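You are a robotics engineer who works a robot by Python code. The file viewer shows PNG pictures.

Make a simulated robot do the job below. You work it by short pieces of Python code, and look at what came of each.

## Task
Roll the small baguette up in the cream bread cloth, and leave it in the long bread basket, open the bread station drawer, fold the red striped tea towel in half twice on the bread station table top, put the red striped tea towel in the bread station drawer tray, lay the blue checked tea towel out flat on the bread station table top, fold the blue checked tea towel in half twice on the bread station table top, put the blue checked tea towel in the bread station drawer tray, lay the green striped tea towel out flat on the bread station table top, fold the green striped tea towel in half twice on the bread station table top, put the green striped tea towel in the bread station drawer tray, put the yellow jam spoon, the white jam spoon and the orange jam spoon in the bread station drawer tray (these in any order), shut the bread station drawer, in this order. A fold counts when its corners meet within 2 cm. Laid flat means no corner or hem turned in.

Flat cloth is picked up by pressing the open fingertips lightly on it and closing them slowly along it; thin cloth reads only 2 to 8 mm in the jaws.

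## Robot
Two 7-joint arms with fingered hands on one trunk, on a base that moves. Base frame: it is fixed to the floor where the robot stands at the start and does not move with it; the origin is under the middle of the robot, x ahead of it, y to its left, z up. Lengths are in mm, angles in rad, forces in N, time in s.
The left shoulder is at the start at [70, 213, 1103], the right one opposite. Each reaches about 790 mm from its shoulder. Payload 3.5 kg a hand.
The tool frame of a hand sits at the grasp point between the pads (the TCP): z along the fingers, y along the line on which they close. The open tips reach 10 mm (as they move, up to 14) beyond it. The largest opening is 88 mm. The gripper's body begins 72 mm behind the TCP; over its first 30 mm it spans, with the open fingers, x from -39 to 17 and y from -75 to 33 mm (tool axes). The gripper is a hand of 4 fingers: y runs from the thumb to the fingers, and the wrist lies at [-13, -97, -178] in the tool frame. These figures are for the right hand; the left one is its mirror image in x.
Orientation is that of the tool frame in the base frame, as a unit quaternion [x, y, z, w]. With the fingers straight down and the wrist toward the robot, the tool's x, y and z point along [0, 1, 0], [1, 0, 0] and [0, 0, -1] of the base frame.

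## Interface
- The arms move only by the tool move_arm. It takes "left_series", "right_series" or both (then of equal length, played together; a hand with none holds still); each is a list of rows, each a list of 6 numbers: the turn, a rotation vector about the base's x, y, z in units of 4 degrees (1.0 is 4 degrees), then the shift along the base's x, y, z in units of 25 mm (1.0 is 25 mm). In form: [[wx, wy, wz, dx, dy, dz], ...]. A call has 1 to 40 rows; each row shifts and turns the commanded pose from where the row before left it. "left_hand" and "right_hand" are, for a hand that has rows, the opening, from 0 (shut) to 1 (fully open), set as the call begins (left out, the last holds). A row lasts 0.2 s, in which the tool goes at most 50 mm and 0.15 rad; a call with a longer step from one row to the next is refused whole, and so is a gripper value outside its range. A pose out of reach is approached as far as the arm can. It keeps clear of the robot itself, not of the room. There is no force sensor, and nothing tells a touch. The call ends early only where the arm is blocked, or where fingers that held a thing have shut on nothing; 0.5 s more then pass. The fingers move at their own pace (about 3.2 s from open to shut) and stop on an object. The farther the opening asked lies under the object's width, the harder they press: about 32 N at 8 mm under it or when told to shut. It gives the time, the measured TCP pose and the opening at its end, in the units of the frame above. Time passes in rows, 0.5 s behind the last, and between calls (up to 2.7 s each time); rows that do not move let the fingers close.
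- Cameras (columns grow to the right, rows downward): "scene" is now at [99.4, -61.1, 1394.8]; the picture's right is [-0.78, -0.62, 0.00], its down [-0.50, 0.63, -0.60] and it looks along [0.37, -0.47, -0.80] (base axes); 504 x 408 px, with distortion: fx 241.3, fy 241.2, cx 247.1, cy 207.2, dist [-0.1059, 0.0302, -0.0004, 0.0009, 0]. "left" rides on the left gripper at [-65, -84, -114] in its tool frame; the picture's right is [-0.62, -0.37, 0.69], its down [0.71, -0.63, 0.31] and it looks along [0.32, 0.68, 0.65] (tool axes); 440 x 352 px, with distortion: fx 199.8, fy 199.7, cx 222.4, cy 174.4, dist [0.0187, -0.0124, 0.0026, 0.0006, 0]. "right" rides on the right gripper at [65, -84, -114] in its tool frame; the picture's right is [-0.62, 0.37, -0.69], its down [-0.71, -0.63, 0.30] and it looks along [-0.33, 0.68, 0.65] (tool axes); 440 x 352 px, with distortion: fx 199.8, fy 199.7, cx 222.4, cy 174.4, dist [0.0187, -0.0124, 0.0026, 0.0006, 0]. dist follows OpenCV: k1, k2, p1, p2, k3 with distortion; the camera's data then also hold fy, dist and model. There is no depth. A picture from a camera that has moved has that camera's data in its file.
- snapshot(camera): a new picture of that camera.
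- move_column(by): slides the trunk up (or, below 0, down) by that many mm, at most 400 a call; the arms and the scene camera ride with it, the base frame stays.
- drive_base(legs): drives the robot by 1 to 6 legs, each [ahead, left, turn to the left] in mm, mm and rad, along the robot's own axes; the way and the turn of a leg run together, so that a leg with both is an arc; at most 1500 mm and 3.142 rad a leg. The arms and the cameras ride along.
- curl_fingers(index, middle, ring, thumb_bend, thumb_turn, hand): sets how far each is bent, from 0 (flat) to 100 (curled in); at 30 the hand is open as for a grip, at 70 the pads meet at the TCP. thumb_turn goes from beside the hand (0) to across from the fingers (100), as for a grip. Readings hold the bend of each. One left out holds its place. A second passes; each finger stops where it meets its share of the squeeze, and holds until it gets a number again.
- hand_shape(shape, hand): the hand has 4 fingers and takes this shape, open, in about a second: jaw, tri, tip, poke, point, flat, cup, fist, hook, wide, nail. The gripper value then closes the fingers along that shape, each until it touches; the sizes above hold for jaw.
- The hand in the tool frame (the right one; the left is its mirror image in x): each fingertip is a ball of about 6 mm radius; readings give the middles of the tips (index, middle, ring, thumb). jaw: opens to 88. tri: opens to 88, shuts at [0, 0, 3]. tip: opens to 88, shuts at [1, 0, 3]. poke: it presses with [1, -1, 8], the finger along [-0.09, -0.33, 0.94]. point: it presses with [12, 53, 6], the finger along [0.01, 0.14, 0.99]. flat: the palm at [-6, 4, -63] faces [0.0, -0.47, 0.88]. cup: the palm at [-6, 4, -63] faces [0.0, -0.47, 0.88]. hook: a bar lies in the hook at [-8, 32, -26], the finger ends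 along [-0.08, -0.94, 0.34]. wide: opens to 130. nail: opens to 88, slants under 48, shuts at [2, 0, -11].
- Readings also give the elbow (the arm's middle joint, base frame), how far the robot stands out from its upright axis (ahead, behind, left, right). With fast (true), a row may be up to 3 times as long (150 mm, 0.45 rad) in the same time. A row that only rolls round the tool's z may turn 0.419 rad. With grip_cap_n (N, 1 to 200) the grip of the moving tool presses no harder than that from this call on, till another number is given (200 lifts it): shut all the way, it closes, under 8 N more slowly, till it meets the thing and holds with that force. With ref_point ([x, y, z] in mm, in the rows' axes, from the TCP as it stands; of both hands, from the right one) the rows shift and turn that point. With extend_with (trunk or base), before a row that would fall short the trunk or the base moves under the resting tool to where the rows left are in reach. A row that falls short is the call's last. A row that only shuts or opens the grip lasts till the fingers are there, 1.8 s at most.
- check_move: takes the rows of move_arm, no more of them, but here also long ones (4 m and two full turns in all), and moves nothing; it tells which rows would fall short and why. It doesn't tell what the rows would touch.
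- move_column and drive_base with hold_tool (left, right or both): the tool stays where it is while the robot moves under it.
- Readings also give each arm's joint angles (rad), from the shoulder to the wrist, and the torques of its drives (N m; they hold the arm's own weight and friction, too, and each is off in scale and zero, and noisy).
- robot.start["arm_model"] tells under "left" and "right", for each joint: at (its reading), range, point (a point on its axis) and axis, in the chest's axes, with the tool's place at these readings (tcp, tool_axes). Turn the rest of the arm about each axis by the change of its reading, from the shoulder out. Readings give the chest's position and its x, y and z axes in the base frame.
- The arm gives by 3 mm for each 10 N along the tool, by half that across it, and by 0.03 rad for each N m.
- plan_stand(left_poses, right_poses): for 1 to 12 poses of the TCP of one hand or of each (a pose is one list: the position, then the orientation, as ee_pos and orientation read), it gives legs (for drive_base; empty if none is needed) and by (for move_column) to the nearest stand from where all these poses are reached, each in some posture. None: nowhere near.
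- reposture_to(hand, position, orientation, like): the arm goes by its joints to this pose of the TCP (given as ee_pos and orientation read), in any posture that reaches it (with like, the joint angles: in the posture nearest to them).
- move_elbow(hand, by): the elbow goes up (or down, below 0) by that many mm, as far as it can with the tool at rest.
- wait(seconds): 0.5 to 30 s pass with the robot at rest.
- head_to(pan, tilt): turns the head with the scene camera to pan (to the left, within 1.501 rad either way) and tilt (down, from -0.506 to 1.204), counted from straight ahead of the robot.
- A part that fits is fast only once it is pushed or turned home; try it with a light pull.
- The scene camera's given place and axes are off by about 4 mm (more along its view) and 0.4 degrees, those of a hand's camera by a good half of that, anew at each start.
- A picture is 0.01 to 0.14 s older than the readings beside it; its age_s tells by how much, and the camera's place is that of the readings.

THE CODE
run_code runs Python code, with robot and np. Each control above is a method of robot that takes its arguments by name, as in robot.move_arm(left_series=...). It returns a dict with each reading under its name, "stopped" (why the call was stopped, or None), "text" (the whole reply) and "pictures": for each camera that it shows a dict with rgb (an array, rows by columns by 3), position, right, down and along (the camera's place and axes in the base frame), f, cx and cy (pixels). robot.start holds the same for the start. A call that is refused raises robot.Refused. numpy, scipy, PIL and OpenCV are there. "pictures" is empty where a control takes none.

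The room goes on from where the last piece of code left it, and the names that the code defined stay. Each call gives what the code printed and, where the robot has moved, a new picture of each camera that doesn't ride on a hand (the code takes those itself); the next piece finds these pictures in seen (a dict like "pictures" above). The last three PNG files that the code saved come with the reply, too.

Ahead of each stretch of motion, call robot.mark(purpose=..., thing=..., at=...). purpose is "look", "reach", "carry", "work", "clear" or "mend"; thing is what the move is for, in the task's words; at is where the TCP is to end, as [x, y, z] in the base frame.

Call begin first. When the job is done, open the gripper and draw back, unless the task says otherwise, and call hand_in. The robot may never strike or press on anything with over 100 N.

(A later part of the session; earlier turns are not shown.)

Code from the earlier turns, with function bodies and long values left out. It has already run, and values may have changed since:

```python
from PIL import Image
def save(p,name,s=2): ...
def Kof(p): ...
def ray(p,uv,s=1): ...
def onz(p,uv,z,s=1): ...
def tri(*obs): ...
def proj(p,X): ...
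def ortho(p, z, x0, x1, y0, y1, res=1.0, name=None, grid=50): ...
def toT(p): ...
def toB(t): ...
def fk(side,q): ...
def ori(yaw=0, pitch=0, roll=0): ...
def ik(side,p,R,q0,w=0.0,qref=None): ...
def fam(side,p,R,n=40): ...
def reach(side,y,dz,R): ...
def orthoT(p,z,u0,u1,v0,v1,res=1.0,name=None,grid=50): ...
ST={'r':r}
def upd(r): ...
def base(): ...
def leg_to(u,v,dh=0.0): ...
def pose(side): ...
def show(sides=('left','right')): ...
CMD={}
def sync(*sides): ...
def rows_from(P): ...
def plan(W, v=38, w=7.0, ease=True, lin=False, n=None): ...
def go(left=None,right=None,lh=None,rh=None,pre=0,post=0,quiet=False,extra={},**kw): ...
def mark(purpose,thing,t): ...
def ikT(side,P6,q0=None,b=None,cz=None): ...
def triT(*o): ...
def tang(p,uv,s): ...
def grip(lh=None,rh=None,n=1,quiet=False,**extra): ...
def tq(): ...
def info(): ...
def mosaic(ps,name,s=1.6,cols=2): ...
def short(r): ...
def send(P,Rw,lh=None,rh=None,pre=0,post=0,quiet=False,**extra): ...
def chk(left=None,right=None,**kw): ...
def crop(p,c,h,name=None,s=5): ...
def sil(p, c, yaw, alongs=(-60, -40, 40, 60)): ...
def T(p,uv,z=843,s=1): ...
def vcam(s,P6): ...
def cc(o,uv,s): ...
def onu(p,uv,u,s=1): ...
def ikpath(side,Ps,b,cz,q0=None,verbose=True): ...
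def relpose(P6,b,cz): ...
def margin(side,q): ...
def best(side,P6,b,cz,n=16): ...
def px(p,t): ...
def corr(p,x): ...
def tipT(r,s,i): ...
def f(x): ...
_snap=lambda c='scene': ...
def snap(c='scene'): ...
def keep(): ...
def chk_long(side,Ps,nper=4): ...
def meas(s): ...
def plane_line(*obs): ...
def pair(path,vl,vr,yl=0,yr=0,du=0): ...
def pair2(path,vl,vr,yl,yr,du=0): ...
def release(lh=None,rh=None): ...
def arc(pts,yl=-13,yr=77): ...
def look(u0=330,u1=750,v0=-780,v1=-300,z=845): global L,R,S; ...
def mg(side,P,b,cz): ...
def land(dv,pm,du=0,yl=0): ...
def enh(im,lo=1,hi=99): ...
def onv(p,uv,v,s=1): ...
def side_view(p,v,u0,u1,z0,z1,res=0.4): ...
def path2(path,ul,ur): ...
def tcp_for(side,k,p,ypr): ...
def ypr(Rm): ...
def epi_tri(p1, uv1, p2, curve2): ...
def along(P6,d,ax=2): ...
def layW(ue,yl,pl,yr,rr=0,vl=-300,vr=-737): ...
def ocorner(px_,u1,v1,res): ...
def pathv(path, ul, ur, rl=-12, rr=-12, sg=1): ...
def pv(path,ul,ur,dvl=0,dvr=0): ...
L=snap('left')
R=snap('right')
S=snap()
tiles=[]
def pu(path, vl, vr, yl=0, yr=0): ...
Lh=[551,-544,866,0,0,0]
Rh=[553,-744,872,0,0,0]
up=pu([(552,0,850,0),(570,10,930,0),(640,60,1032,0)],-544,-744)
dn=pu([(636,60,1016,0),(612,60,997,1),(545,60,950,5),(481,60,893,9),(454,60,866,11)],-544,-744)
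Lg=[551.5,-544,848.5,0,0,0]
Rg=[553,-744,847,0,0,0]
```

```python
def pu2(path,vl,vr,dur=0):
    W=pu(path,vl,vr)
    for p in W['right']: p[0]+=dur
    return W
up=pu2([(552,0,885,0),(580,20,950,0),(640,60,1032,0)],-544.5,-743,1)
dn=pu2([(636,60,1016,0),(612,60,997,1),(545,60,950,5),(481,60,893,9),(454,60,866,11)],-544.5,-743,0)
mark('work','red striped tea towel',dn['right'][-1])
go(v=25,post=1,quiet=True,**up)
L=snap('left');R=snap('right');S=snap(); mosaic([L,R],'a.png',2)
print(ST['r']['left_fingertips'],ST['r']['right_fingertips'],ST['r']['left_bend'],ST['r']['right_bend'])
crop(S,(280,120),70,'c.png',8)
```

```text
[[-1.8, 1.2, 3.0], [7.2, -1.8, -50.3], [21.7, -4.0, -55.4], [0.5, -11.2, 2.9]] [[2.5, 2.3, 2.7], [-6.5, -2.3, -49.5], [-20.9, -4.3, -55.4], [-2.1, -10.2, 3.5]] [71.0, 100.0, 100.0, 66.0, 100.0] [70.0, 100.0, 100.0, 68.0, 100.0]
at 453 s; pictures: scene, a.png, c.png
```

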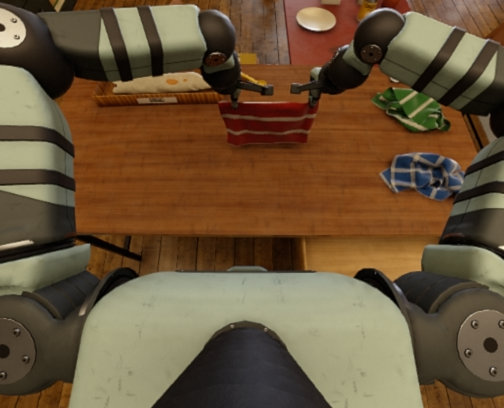

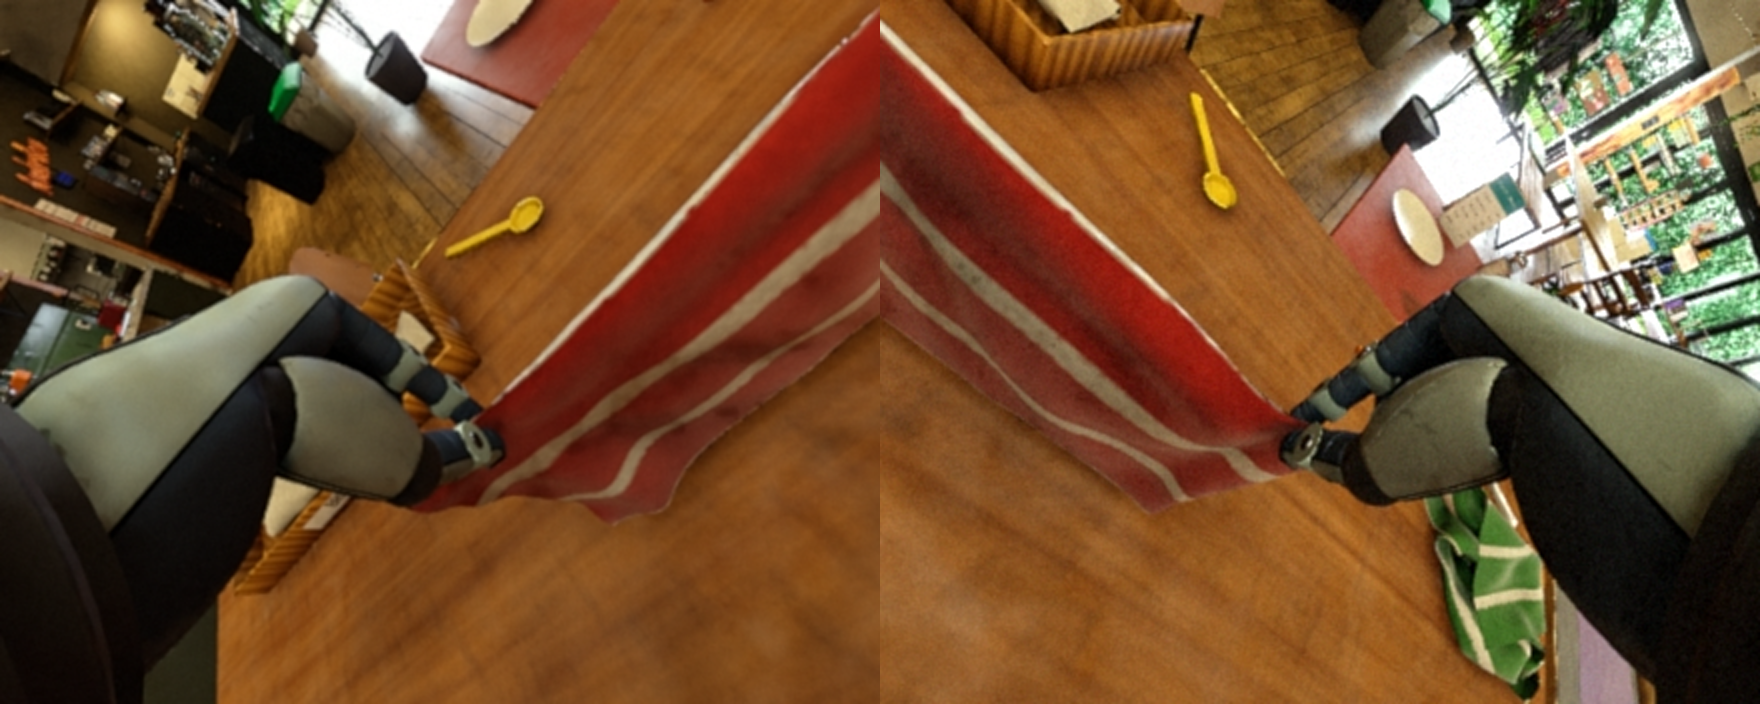

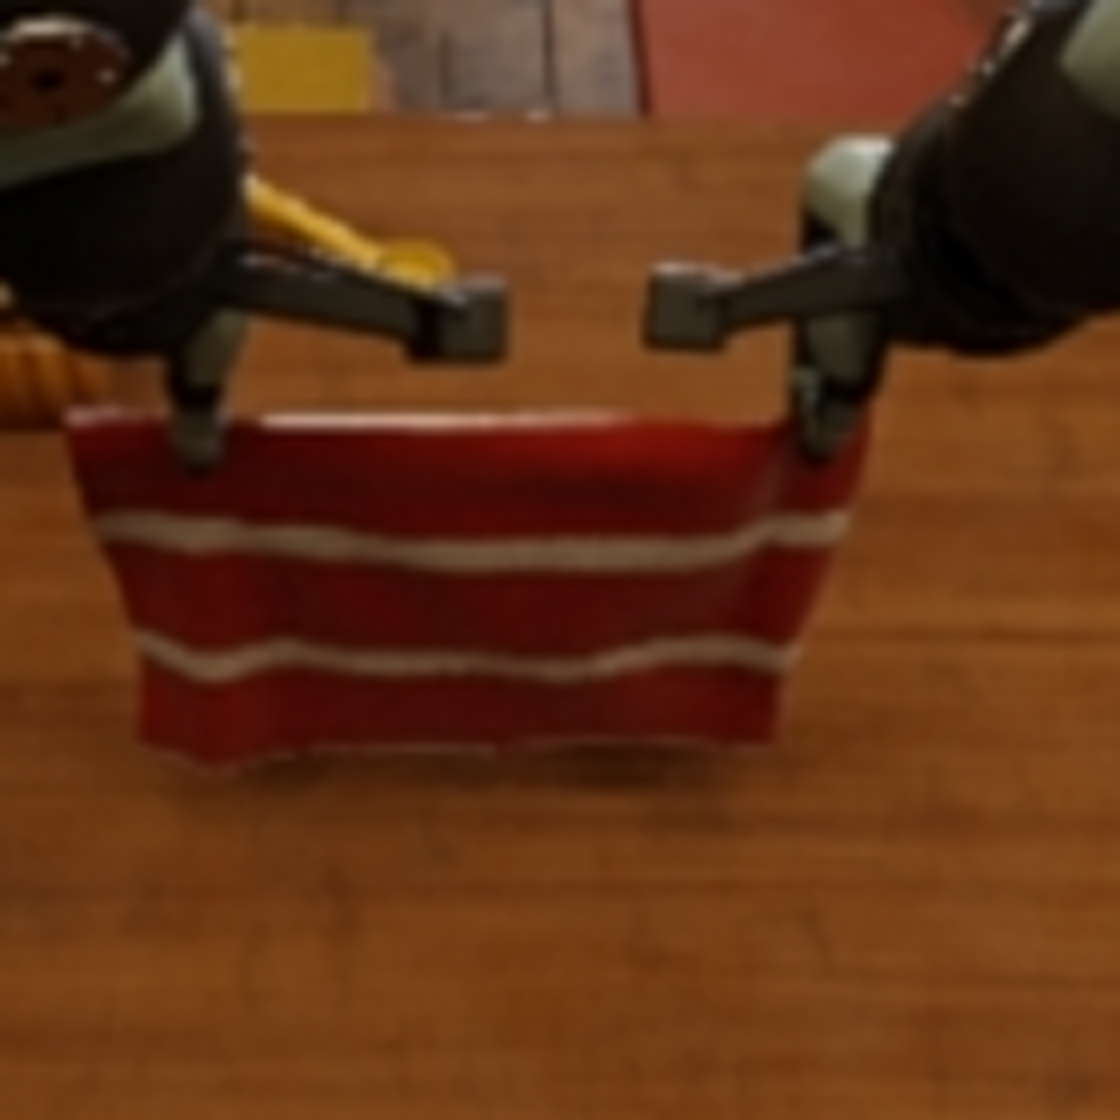

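```python
dn=pu2([(640,60,1016,0),(620,60,997,3),(553,60,950,12),(488,60,892,24),(460,60,865,30)],-544.5,-743,0)
if chk(v=20,**dn):
    go(v=20,**dn)
    look(400,700,-760,-400)
```

```text
14 rows: left hand would fall short: row 11, 12, 13, 14 (row 11: joint 2, 5 at its end (1 is at the shoulder); short by 20.0 mm and 0.052 rad; another posture of the arm reaches the last pose; with extend_with the robot looks for a place from which the rows are in reach)
at 454 s; pictures: scene
```

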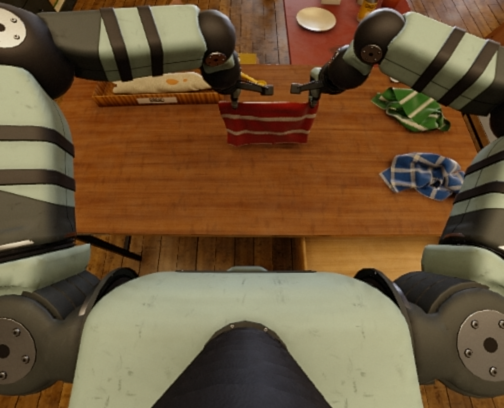

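```python
def land2(du,dv,pm=30):
    return pu2([(640+du,dv,1028,2),(638+du,dv,1014,3),(618+du,dv,996,5),(553+du,dv,950,pm*0.45),(488+du,dv,892,pm*0.8),(460+du,dv,865,pm)],-544.5,-743,0)
for a in [(70,60),(70,95),(100,60)]:
    print(a); chk(v=20,**land2(*a))
```

```text
(70, 60)
17 rows: left hand would fall short: row 16, 17 (row 16: joint 2, 5 at its end (1 is at the shoulder); short by 13.0 mm and 0.035 rad; another posture of the arm reaches the last pose; with extend_with the robot looks for a place from which the rows are in reach)
(70, 95)
18 rows: every row is in reach
(100, 60)
19 rows: every row is in reach
at 454 s; pictures: scene
```

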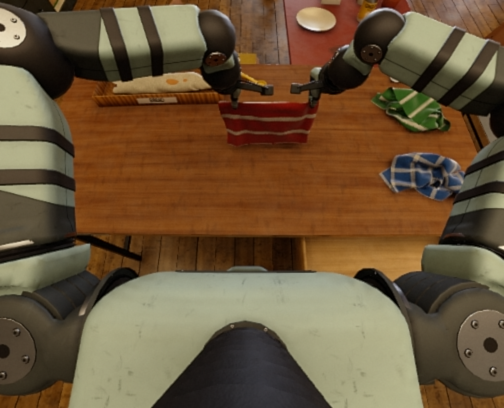

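```python
W=land2(100,95)
mark('work','red striped tea towel',W['right'][-1])
if chk(v=20,**W):
    go(v=20,**W)
    look(500,780,-720,-370)
```

```text
19 rows: every row is in reach
t 458.3 stopped None base [  73.1  -520.59    0.  ] chest z 1222.8
  left [ 559.6 -450.5  865.3] ypr [-0.1 29.8  0.1] gap 0.0 bend [71.0, 100.0, 100.0, 67.0, 100.0] elbow [ 422. -245. 1145.] q [1.35 0.29 1.07 1.91 1.16 1.55 0.06]
  right [ 560.  -647.9  866.2] ypr [-0.  29.8 -0.2] gap 0.0 bend [71.0, 100.0, 100.0, 68.0, 100.0] elbow [ 434. -799. 1229.] q [ 1.68  0.27  0.43  2.06  0.    1.49 -0.51]
   err left [-0.4 -1.   0.3 -0.1 -0.2  0.1]
   err right [-0.   0.1  1.2 -0.  -0.2 -0.2]
at 460 s; pictures: scene, m.png, o1.png
```

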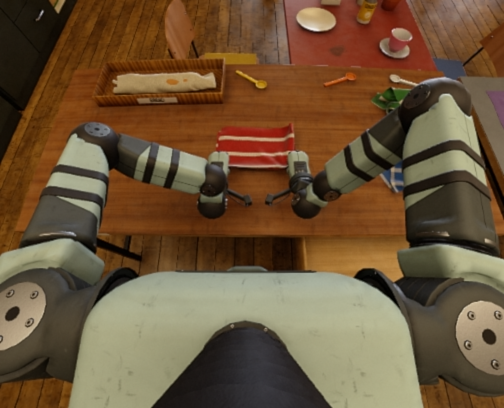

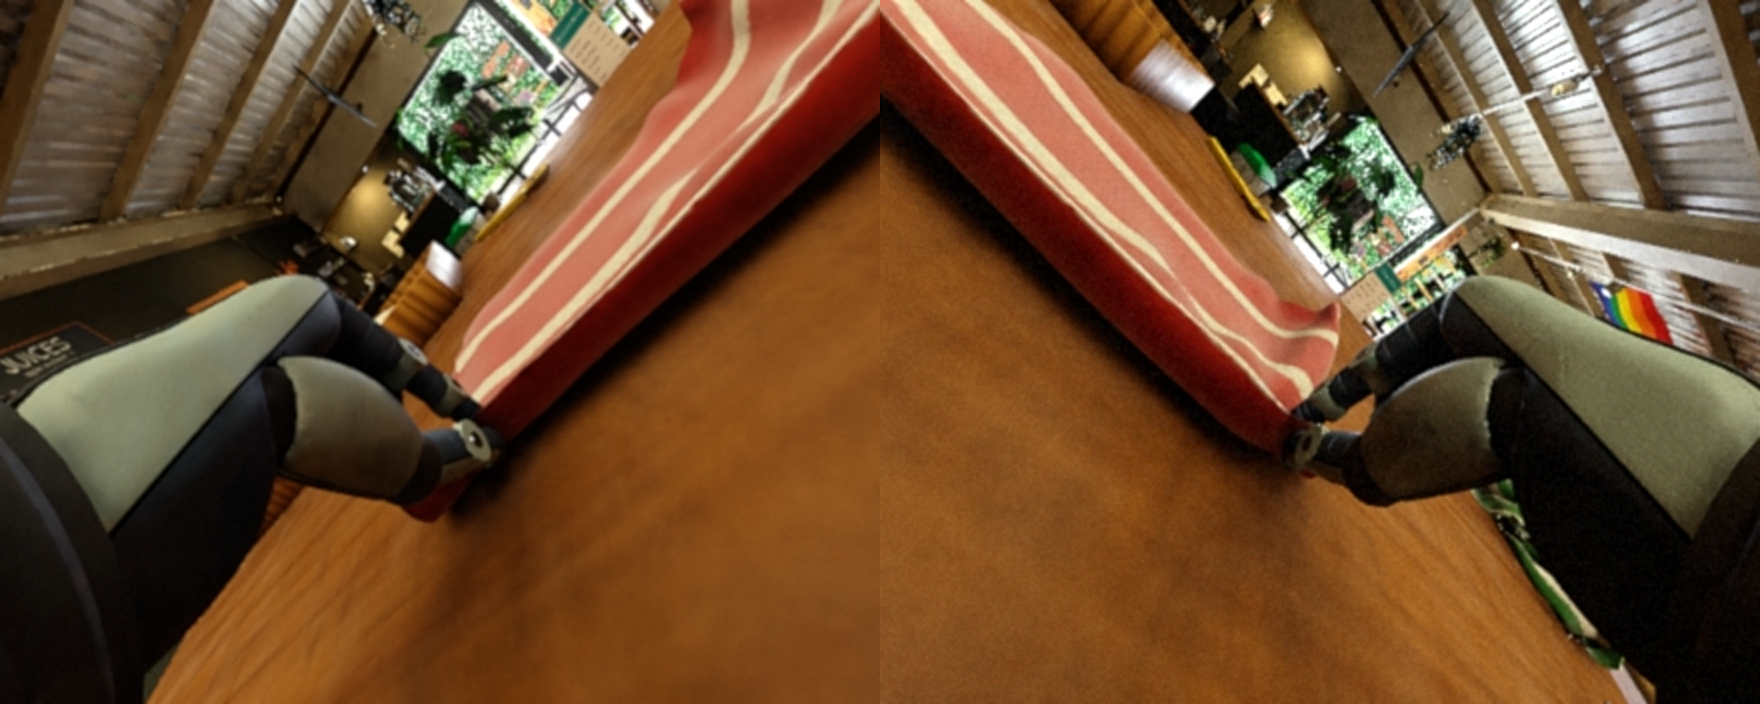

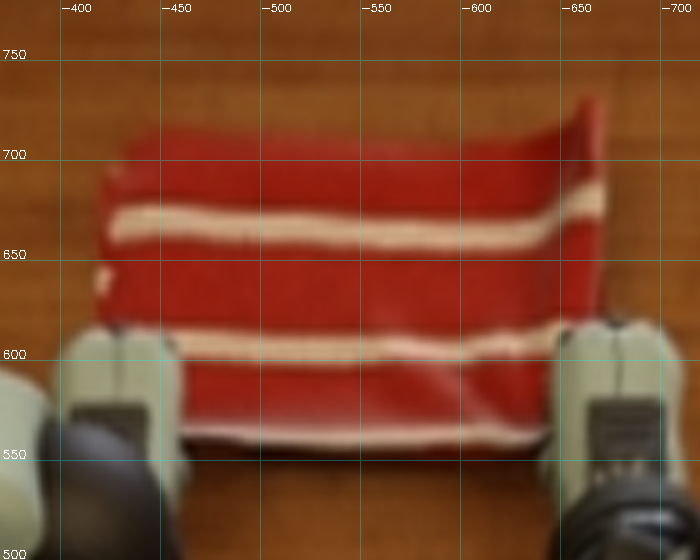

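```python
mark('clear','red striped tea towel',[530,-648,870])
release(lh=0.32,rh=0.32)
Wl=[[535,-449,868,0,28,0],[540,-390,905,-25,20,0],[640,-345,900,-70,18,0],[700,-360,885,-88,20,0]]
Wr=[[535,-648,868,0,28,0],[530,-648,872,0,28,0],[530,-648,873,0,28,0],[530,-648,874,0,28,0]]
if chk(left=Wl,right=Wr):
    mark('look','red striped tea towel',Wl[-1])
    go(left=Wl,right=Wr)
    look(500,780,-720,-370)
    a,oa=crop(L,(270,160),90,'a.png',6); print(oa)
```

```text
gaps 30.0 31.7
16 rows: left hand would fall short: row 16 (row 16: the arm is stretched; short by 9.0 mm and 0.035 rad; the last pose is in reach with the trunk moved by -50.0 mm; with extend_with the robot looks for a place from which the rows are in reach)
at 462 s; pictures: scene
```

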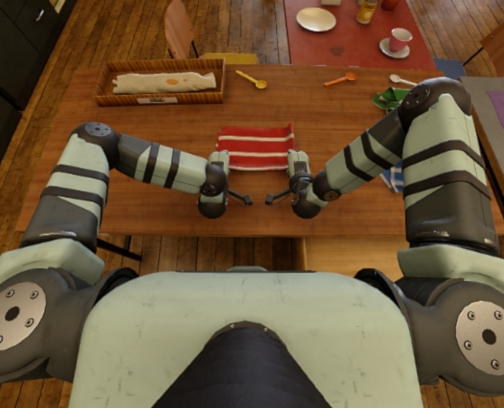

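```python
Wl[-1]=[690,-360,885,-86,20,8]
if chk(left=Wl,right=Wr):
    mark('look','red striped tea towel',Wl[-1])
    go(left=Wl,right=Wr)
    look(500,780,-720,-370)
    a,oa=crop(L,(270,160),90,'a.png',6); print(oa)
```

```text
15 rows: every row is in reach
t 468.1 stopped None base [  73.1  -520.59    0.  ] chest z 1223.5
  left [ 689.1 -360.8  884.8] ypr [-85.9  20.    8. ] gap 30.0 bend [57.0, 93.0, 95.0, 56.0, 100.0] elbow [ 410. -202. 1147.] q [ 1.37  0.41  0.67  0.59 -0.7  -0.95 -1.44]
  right [ 529.8 -647.4  874.5] ypr [ 0.1 27.6 -0.3] gap 31.7 bend [57.0, 93.0, 95.0, 56.0, 100.0] elbow [ 431. -812. 1231.] q [ 1.69  0.32  0.46  2.17  0.01  1.55 -0.54]
   err left [-0.9 -0.8 -0.2  0.1  0.   0. ]
   err right [-0.2  0.6  0.5  0.1 -0.4 -0.3]
(180, 70)
at 468 s; pictures: scene, m.png, o1.png, a.png
```

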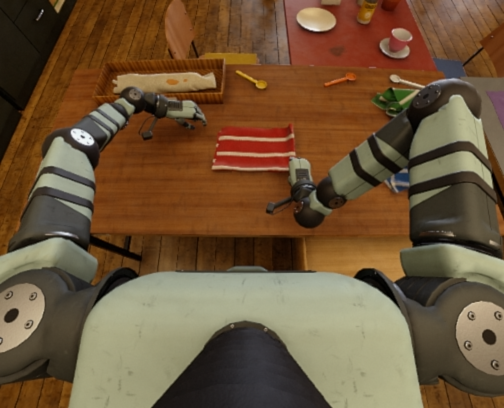

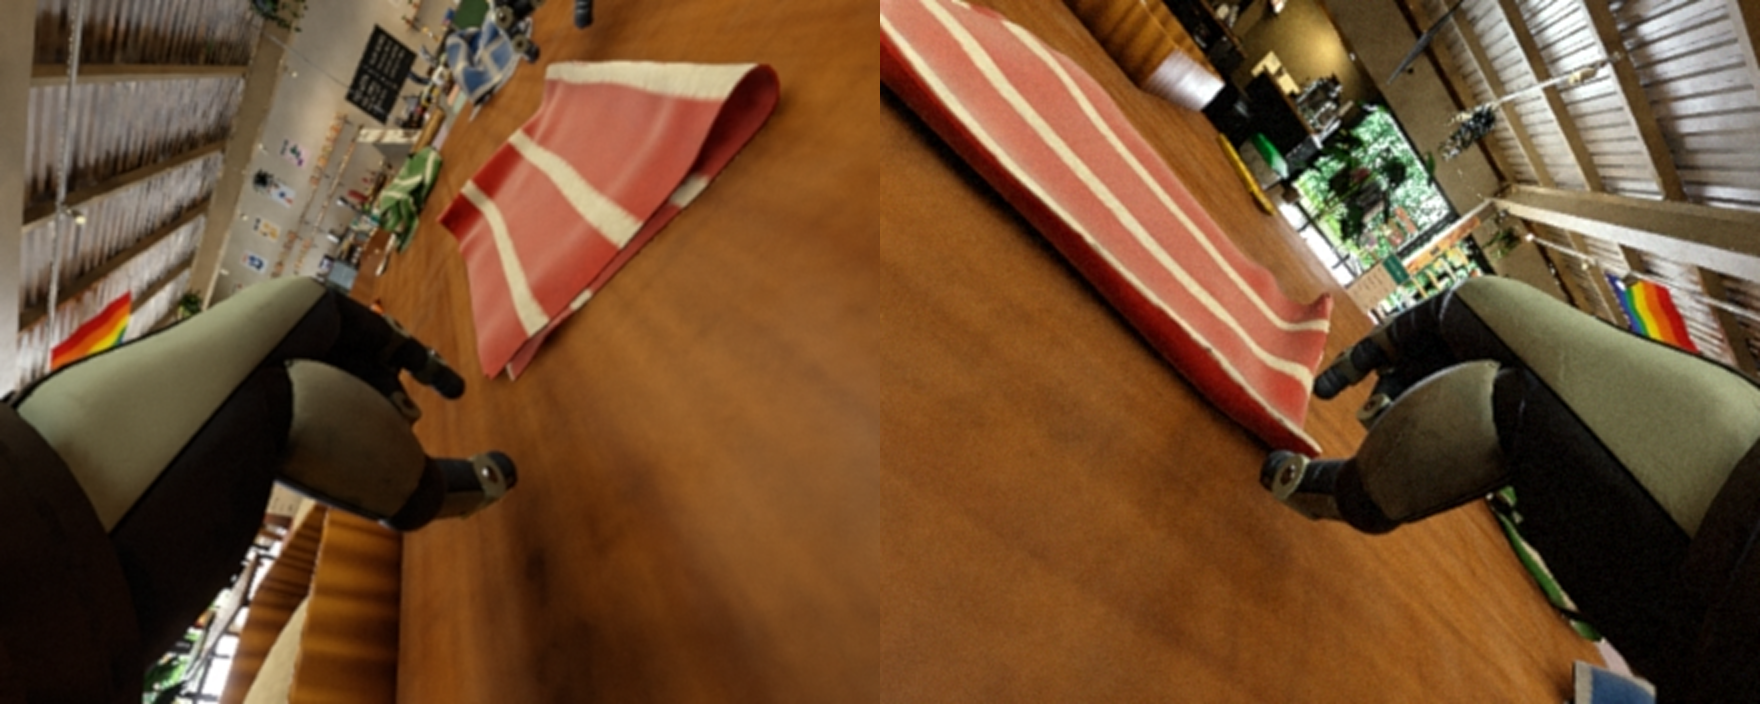

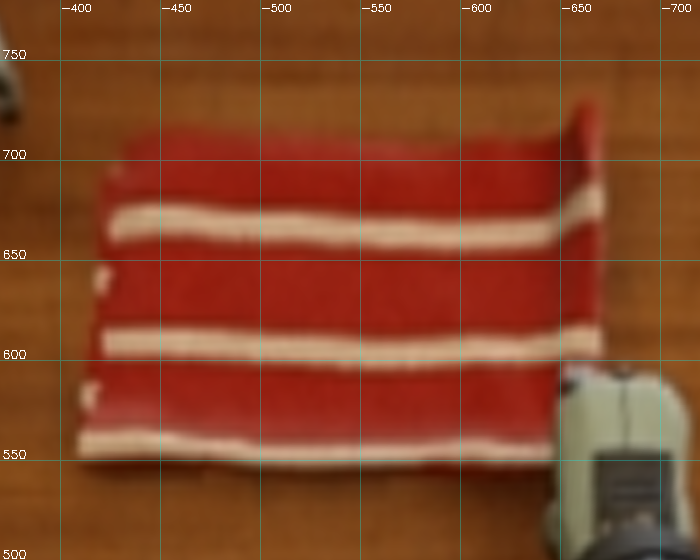

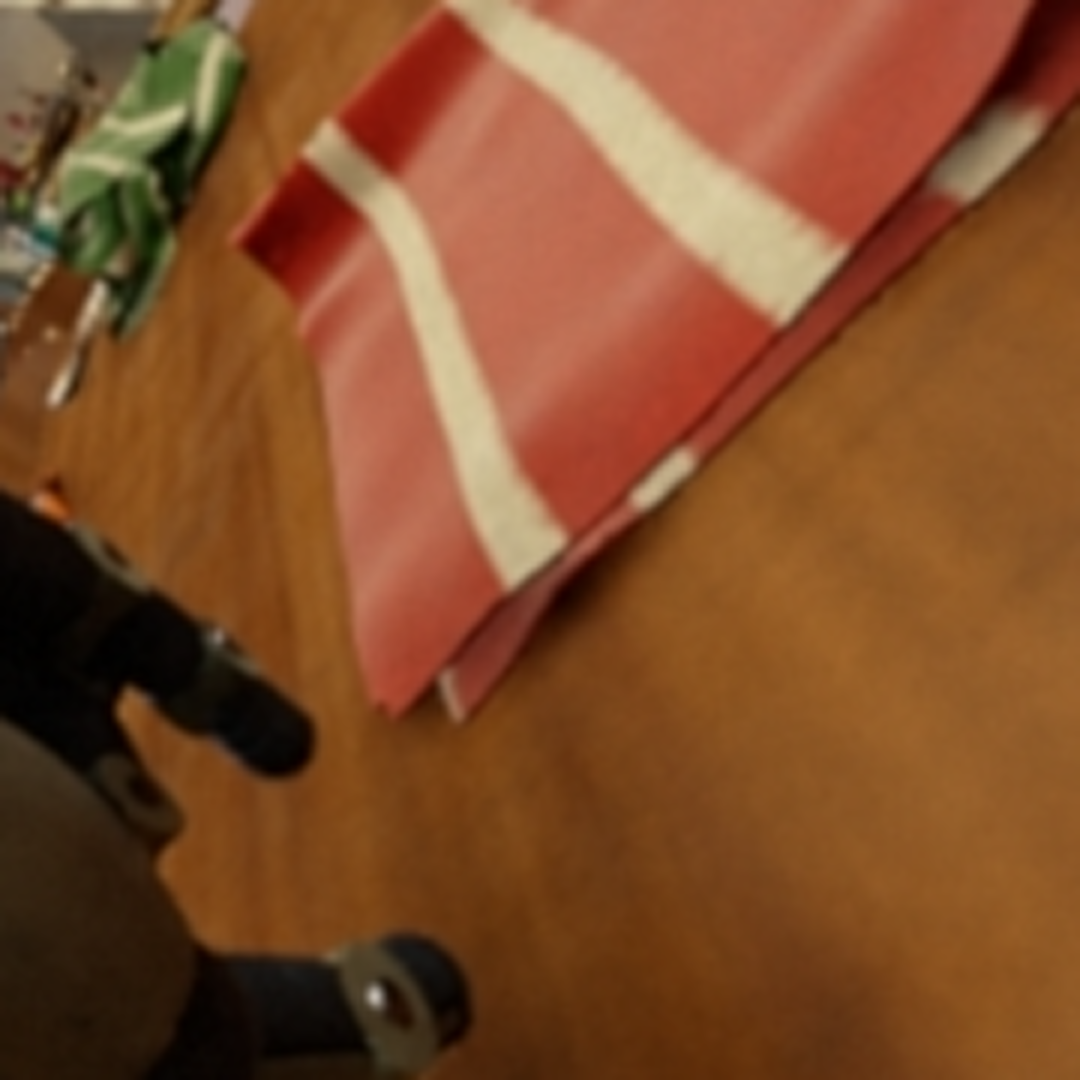

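```python
a,oa=crop(L,(250,180),25,None,20); c,oc=crop(S,(222,135),20,None,25)
Image.fromarray(np.hstack([a,c])).save('a.png'); print(oa,oc)
Image.fromarray(enh(orthoT(L,844,530,740,-500,-390,0.2,grid=10))).save('b.png')
```

```text
(225, 155) (202, 115)
at 468 s; pictures: a.png, b.png
```

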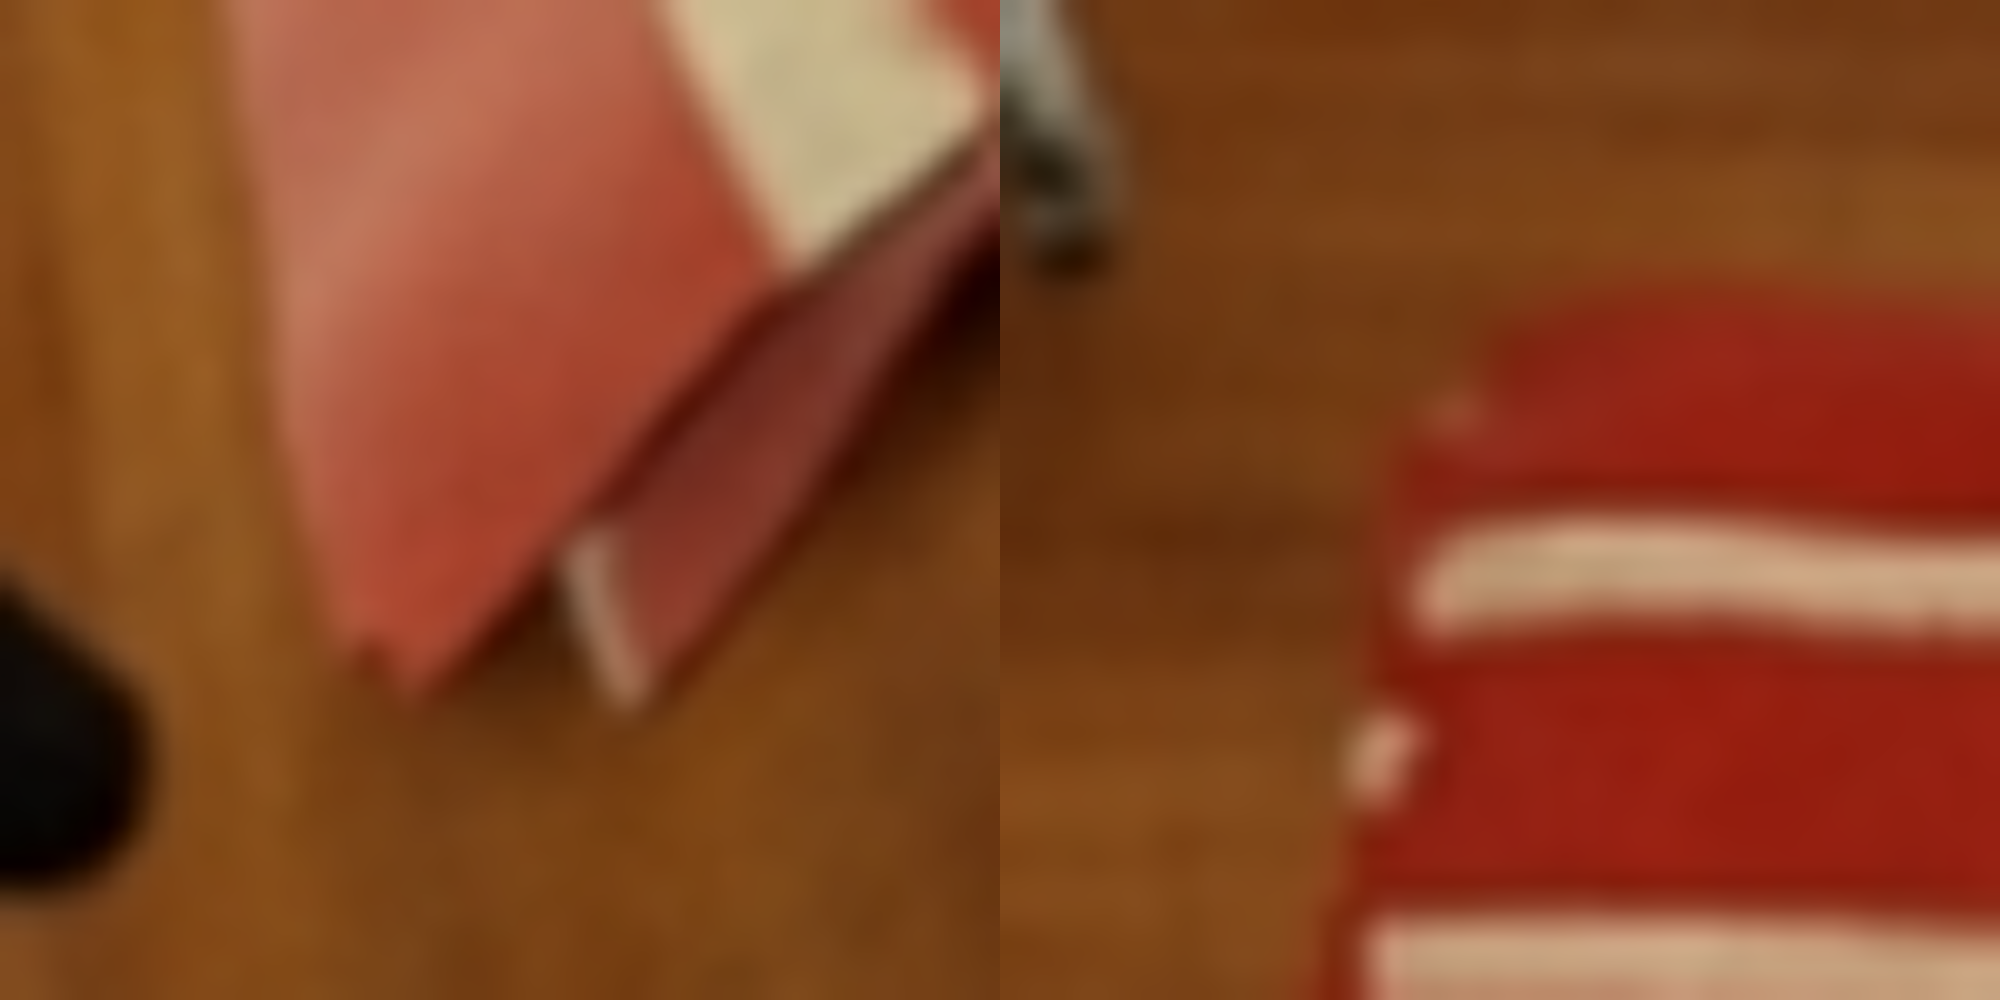

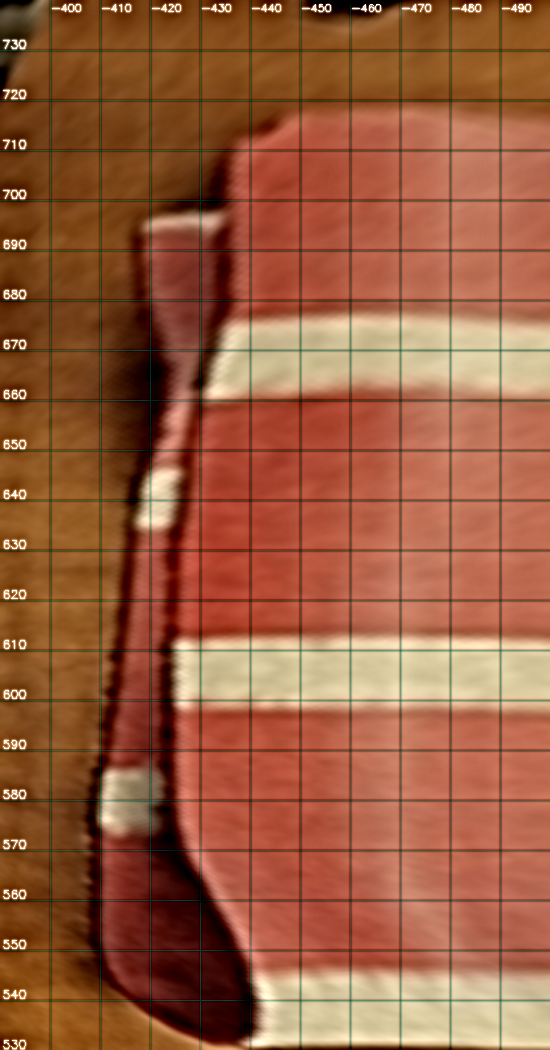

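```python
a,oa=crop(R,(150,170),80,None,6); c,oc=crop(S,(255,160),50,None,9.6)
Image.fromarray(np.hstack([a,c])).save('a.png'); print(oa,oc)
print(toT(np.array(R['position'])),toT(np.array(L['position'])))
# hem end of the loop in the plane v=-410
Image.fromarray(side_view(L,-411,520,640,835,885,0.15)).save('b.png')
```

```text
(70, 90) (205, 110)
[ 402.84 -582.25  935.8 ] [ 600.63 -252.48  954.2 ]
at 468 s; pictures: a.png, b.png
```

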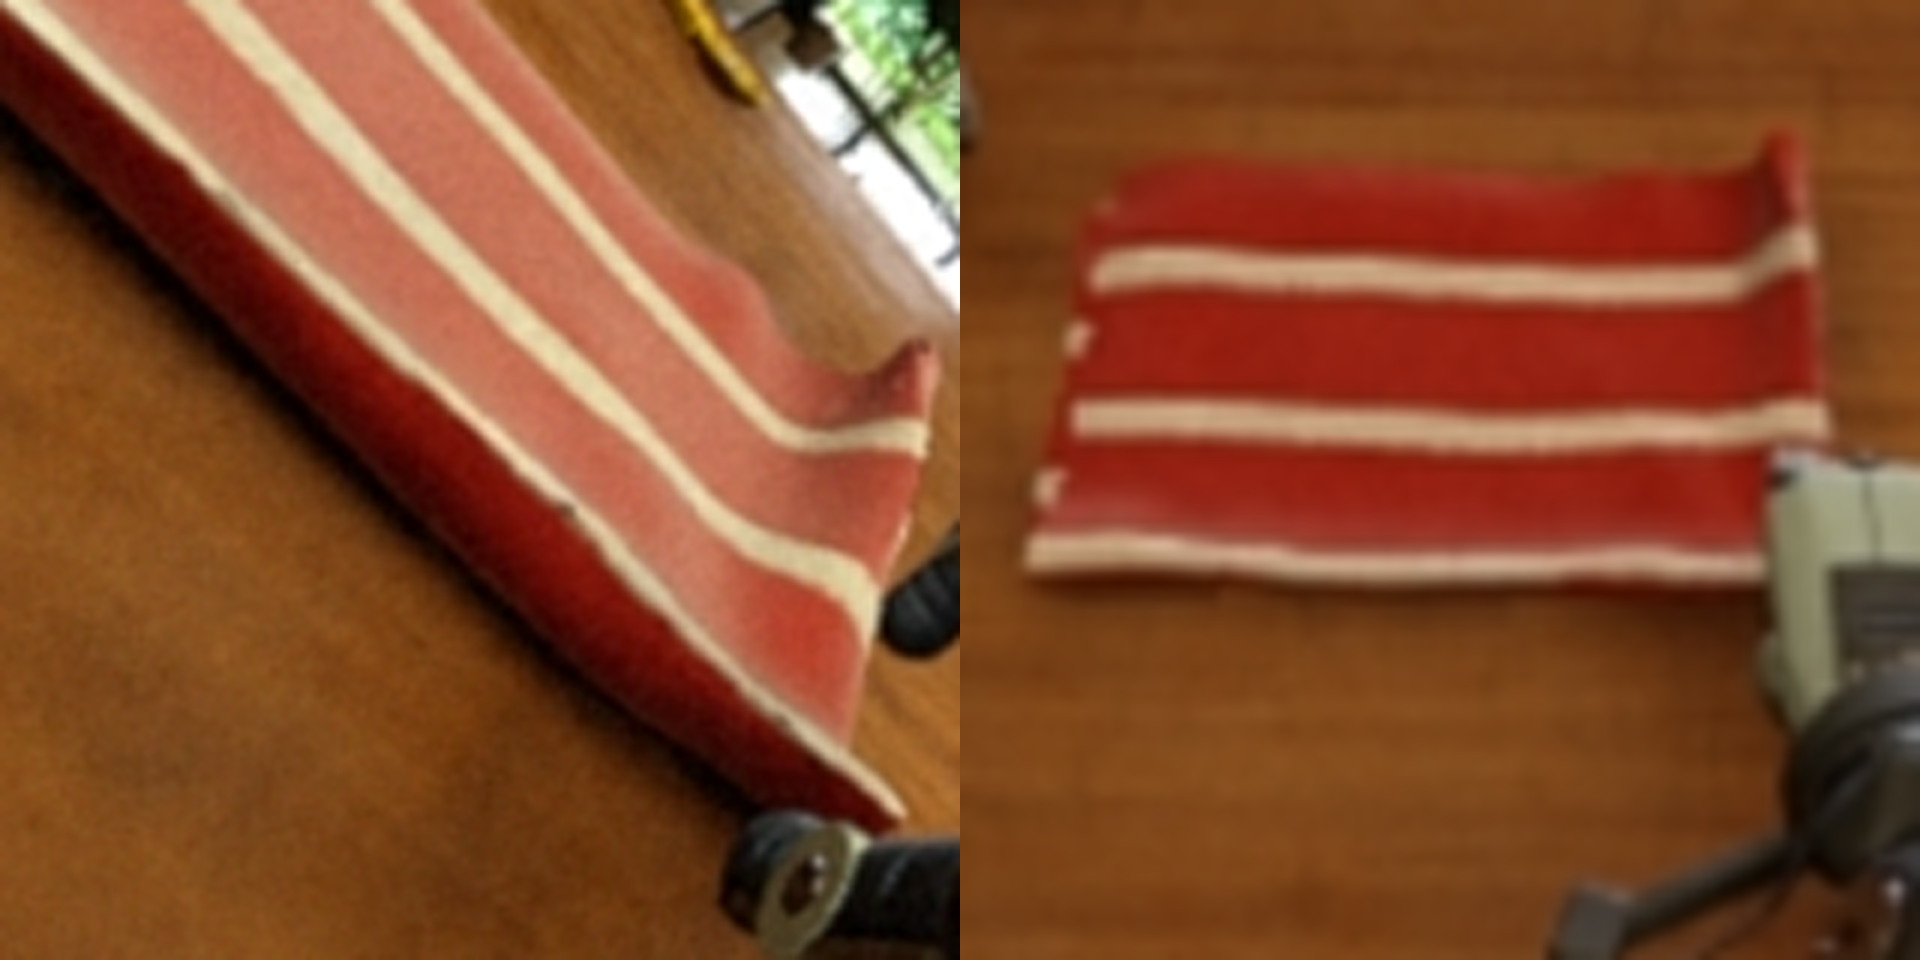

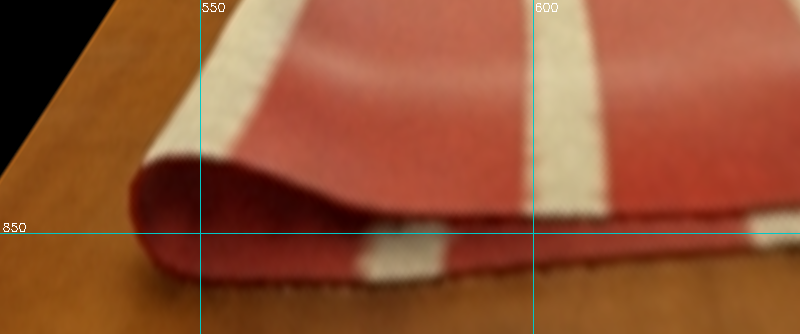

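```python
def turnW(c0,c1,y0,y1,z,n=6):
    return [[c0[0]+(c1[0]-c0[0])*k/n,c0[1]+(c1[1]-c0[1])*k/n,z,y0+(y1-y0)*k/n,0,0] for k in range(n+1)]
for y0,c1 in ((-35,(416,-600)),(-25,(416,-620)),(-45,(416,-600))):
    print(y0,c1); chk_long('right',[[560,-620,915,-10,10,0]]+turnW((626,-560),c1,y0,y0+180,852))
```

```text
-35 (416, -600)
every row is in reach
-25 (416, -620)
every row is in reach
-45 (416, -600)
every row is in reach
at 468 s; pictures: scene
```

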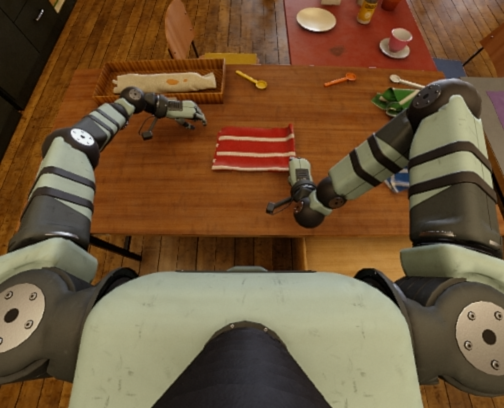

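```python
show()
look(480,780,-720,-360,845)
```

```text
t 468.1 stopped None base [  73.1  -520.59    0.  ] chest z 1223.5
  left [ 689.1 -360.8  884.8] ypr [-85.9  20.    8. ] gap 30.0 bend [57.0, 93.0, 95.0, 56.0, 100.0] elbow [ 410. -202. 1147.] q [ 1.37  0.41  0.67  0.59 -0.7  -0.95 -1.44]
  right [ 529.8 -647.4  874.5] ypr [ 0.1 27.6 -0.3] gap 31.7 bend [57.0, 93.0, 95.0, 56.0, 100.0] elbow [ 431. -812. 1231.] q [ 1.69  0.32  0.46  2.17  0.01  1.55 -0.54]
at 468 s; pictures: m.png, o1.png
```

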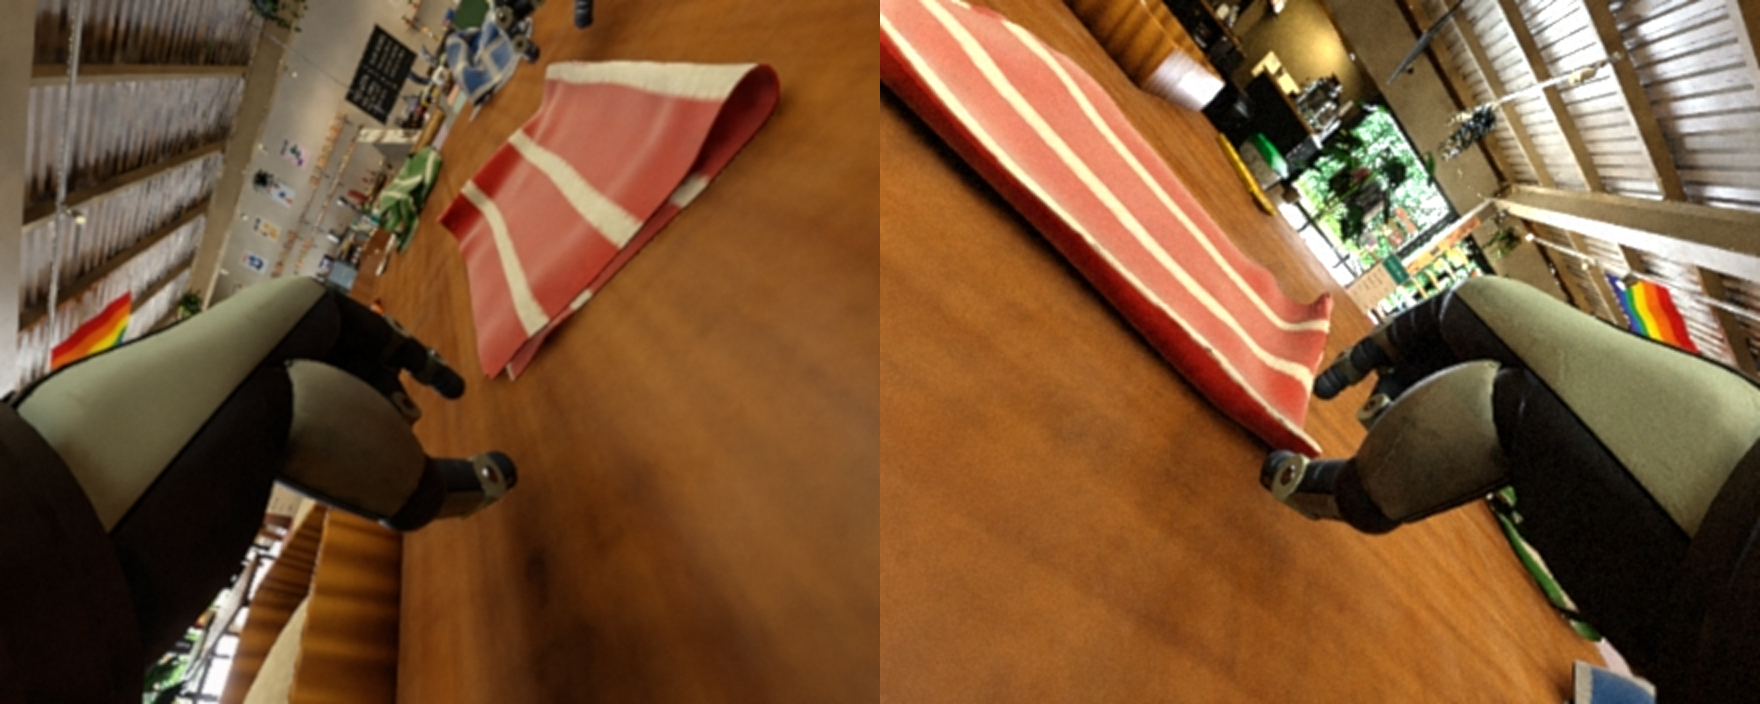

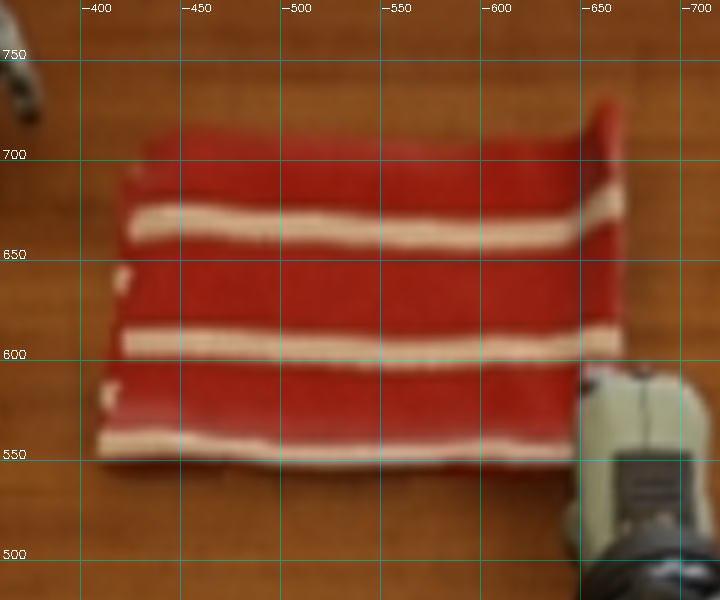

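```python
mark('reach','red striped tea towel',[626,-560,851])
Wl=[[620,-320,930,-60,22,4],[540,-280,960,-30,25,0]]
Wr=[[560,-620,915,-10,10,0],[626,-560,880,-35,0,0]]
if chk(left=Wl,right=Wr):
    go(left=Wl,right=Wr,rh=0.9)
print(ST['r']['right_fingertips'])
go(right=[[626,-560,850.5,-35,0,0]],v=15)
print(meas('right')-CMD['right'])
look(480,780,-720,-360,845)
```

```text
9 rows: every row is in reach
t 471.3 stopped None base [  73.1  -520.59    0.  ] chest z 1222.8
  left [ 539.2 -281.2  961.2] ypr [-29.9  25.    0. ] gap 30.0 bend [57.0, 93.0, 95.0, 56.0, 100.0] elbow [ 290.  -66. 1314.] q [ 2.28  0.94 -0.1   2.2  -0.63  0.32 -1.59]
  right [ 625.9 -559.5  880.5] ypr [-34.8  -0.1  -0.2] gap 76.9 bend [34.0, 93.0, 95.0, 34.0, 98.0] elbow [ 359. -744. 1018.] q [ 0.76  0.13  2.08  1.46 -0.32  1.76 -1.94]
   err left [-0.8 -1.2  1.2  0.1  0.   0. ]
   err right [-0.1  0.5  0.5  0.2 -0.1 -0.2]
[[0.1, 45.7, 2.6], [-6.7, -3.5, -40.1], [-20.0, -6.2, -45.8], [-0.7, -45.5, 2.6]]
t 472.4 stopped None base [  73.1  -520.59    0.  ] chest z 1222.9
  right [ 625.8 -559.5  852.2] ypr [-34.8  -0.   -0.1] gap 76.9 bend [34.0, 93.0, 95.0, 34.0, 98.0] elbow [ 353. -742. 1011.] q [ 0.73  0.12  2.06  1.4  -0.32  1.68 -1.91]
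   err right [-0.2  0.5  1.7  0.2 -0.  -0.1]
[-0.24  0.46  1.7   0.2  -0.04 -0.11]
at 472 s; pictures: scene, m.png, o1.png
```

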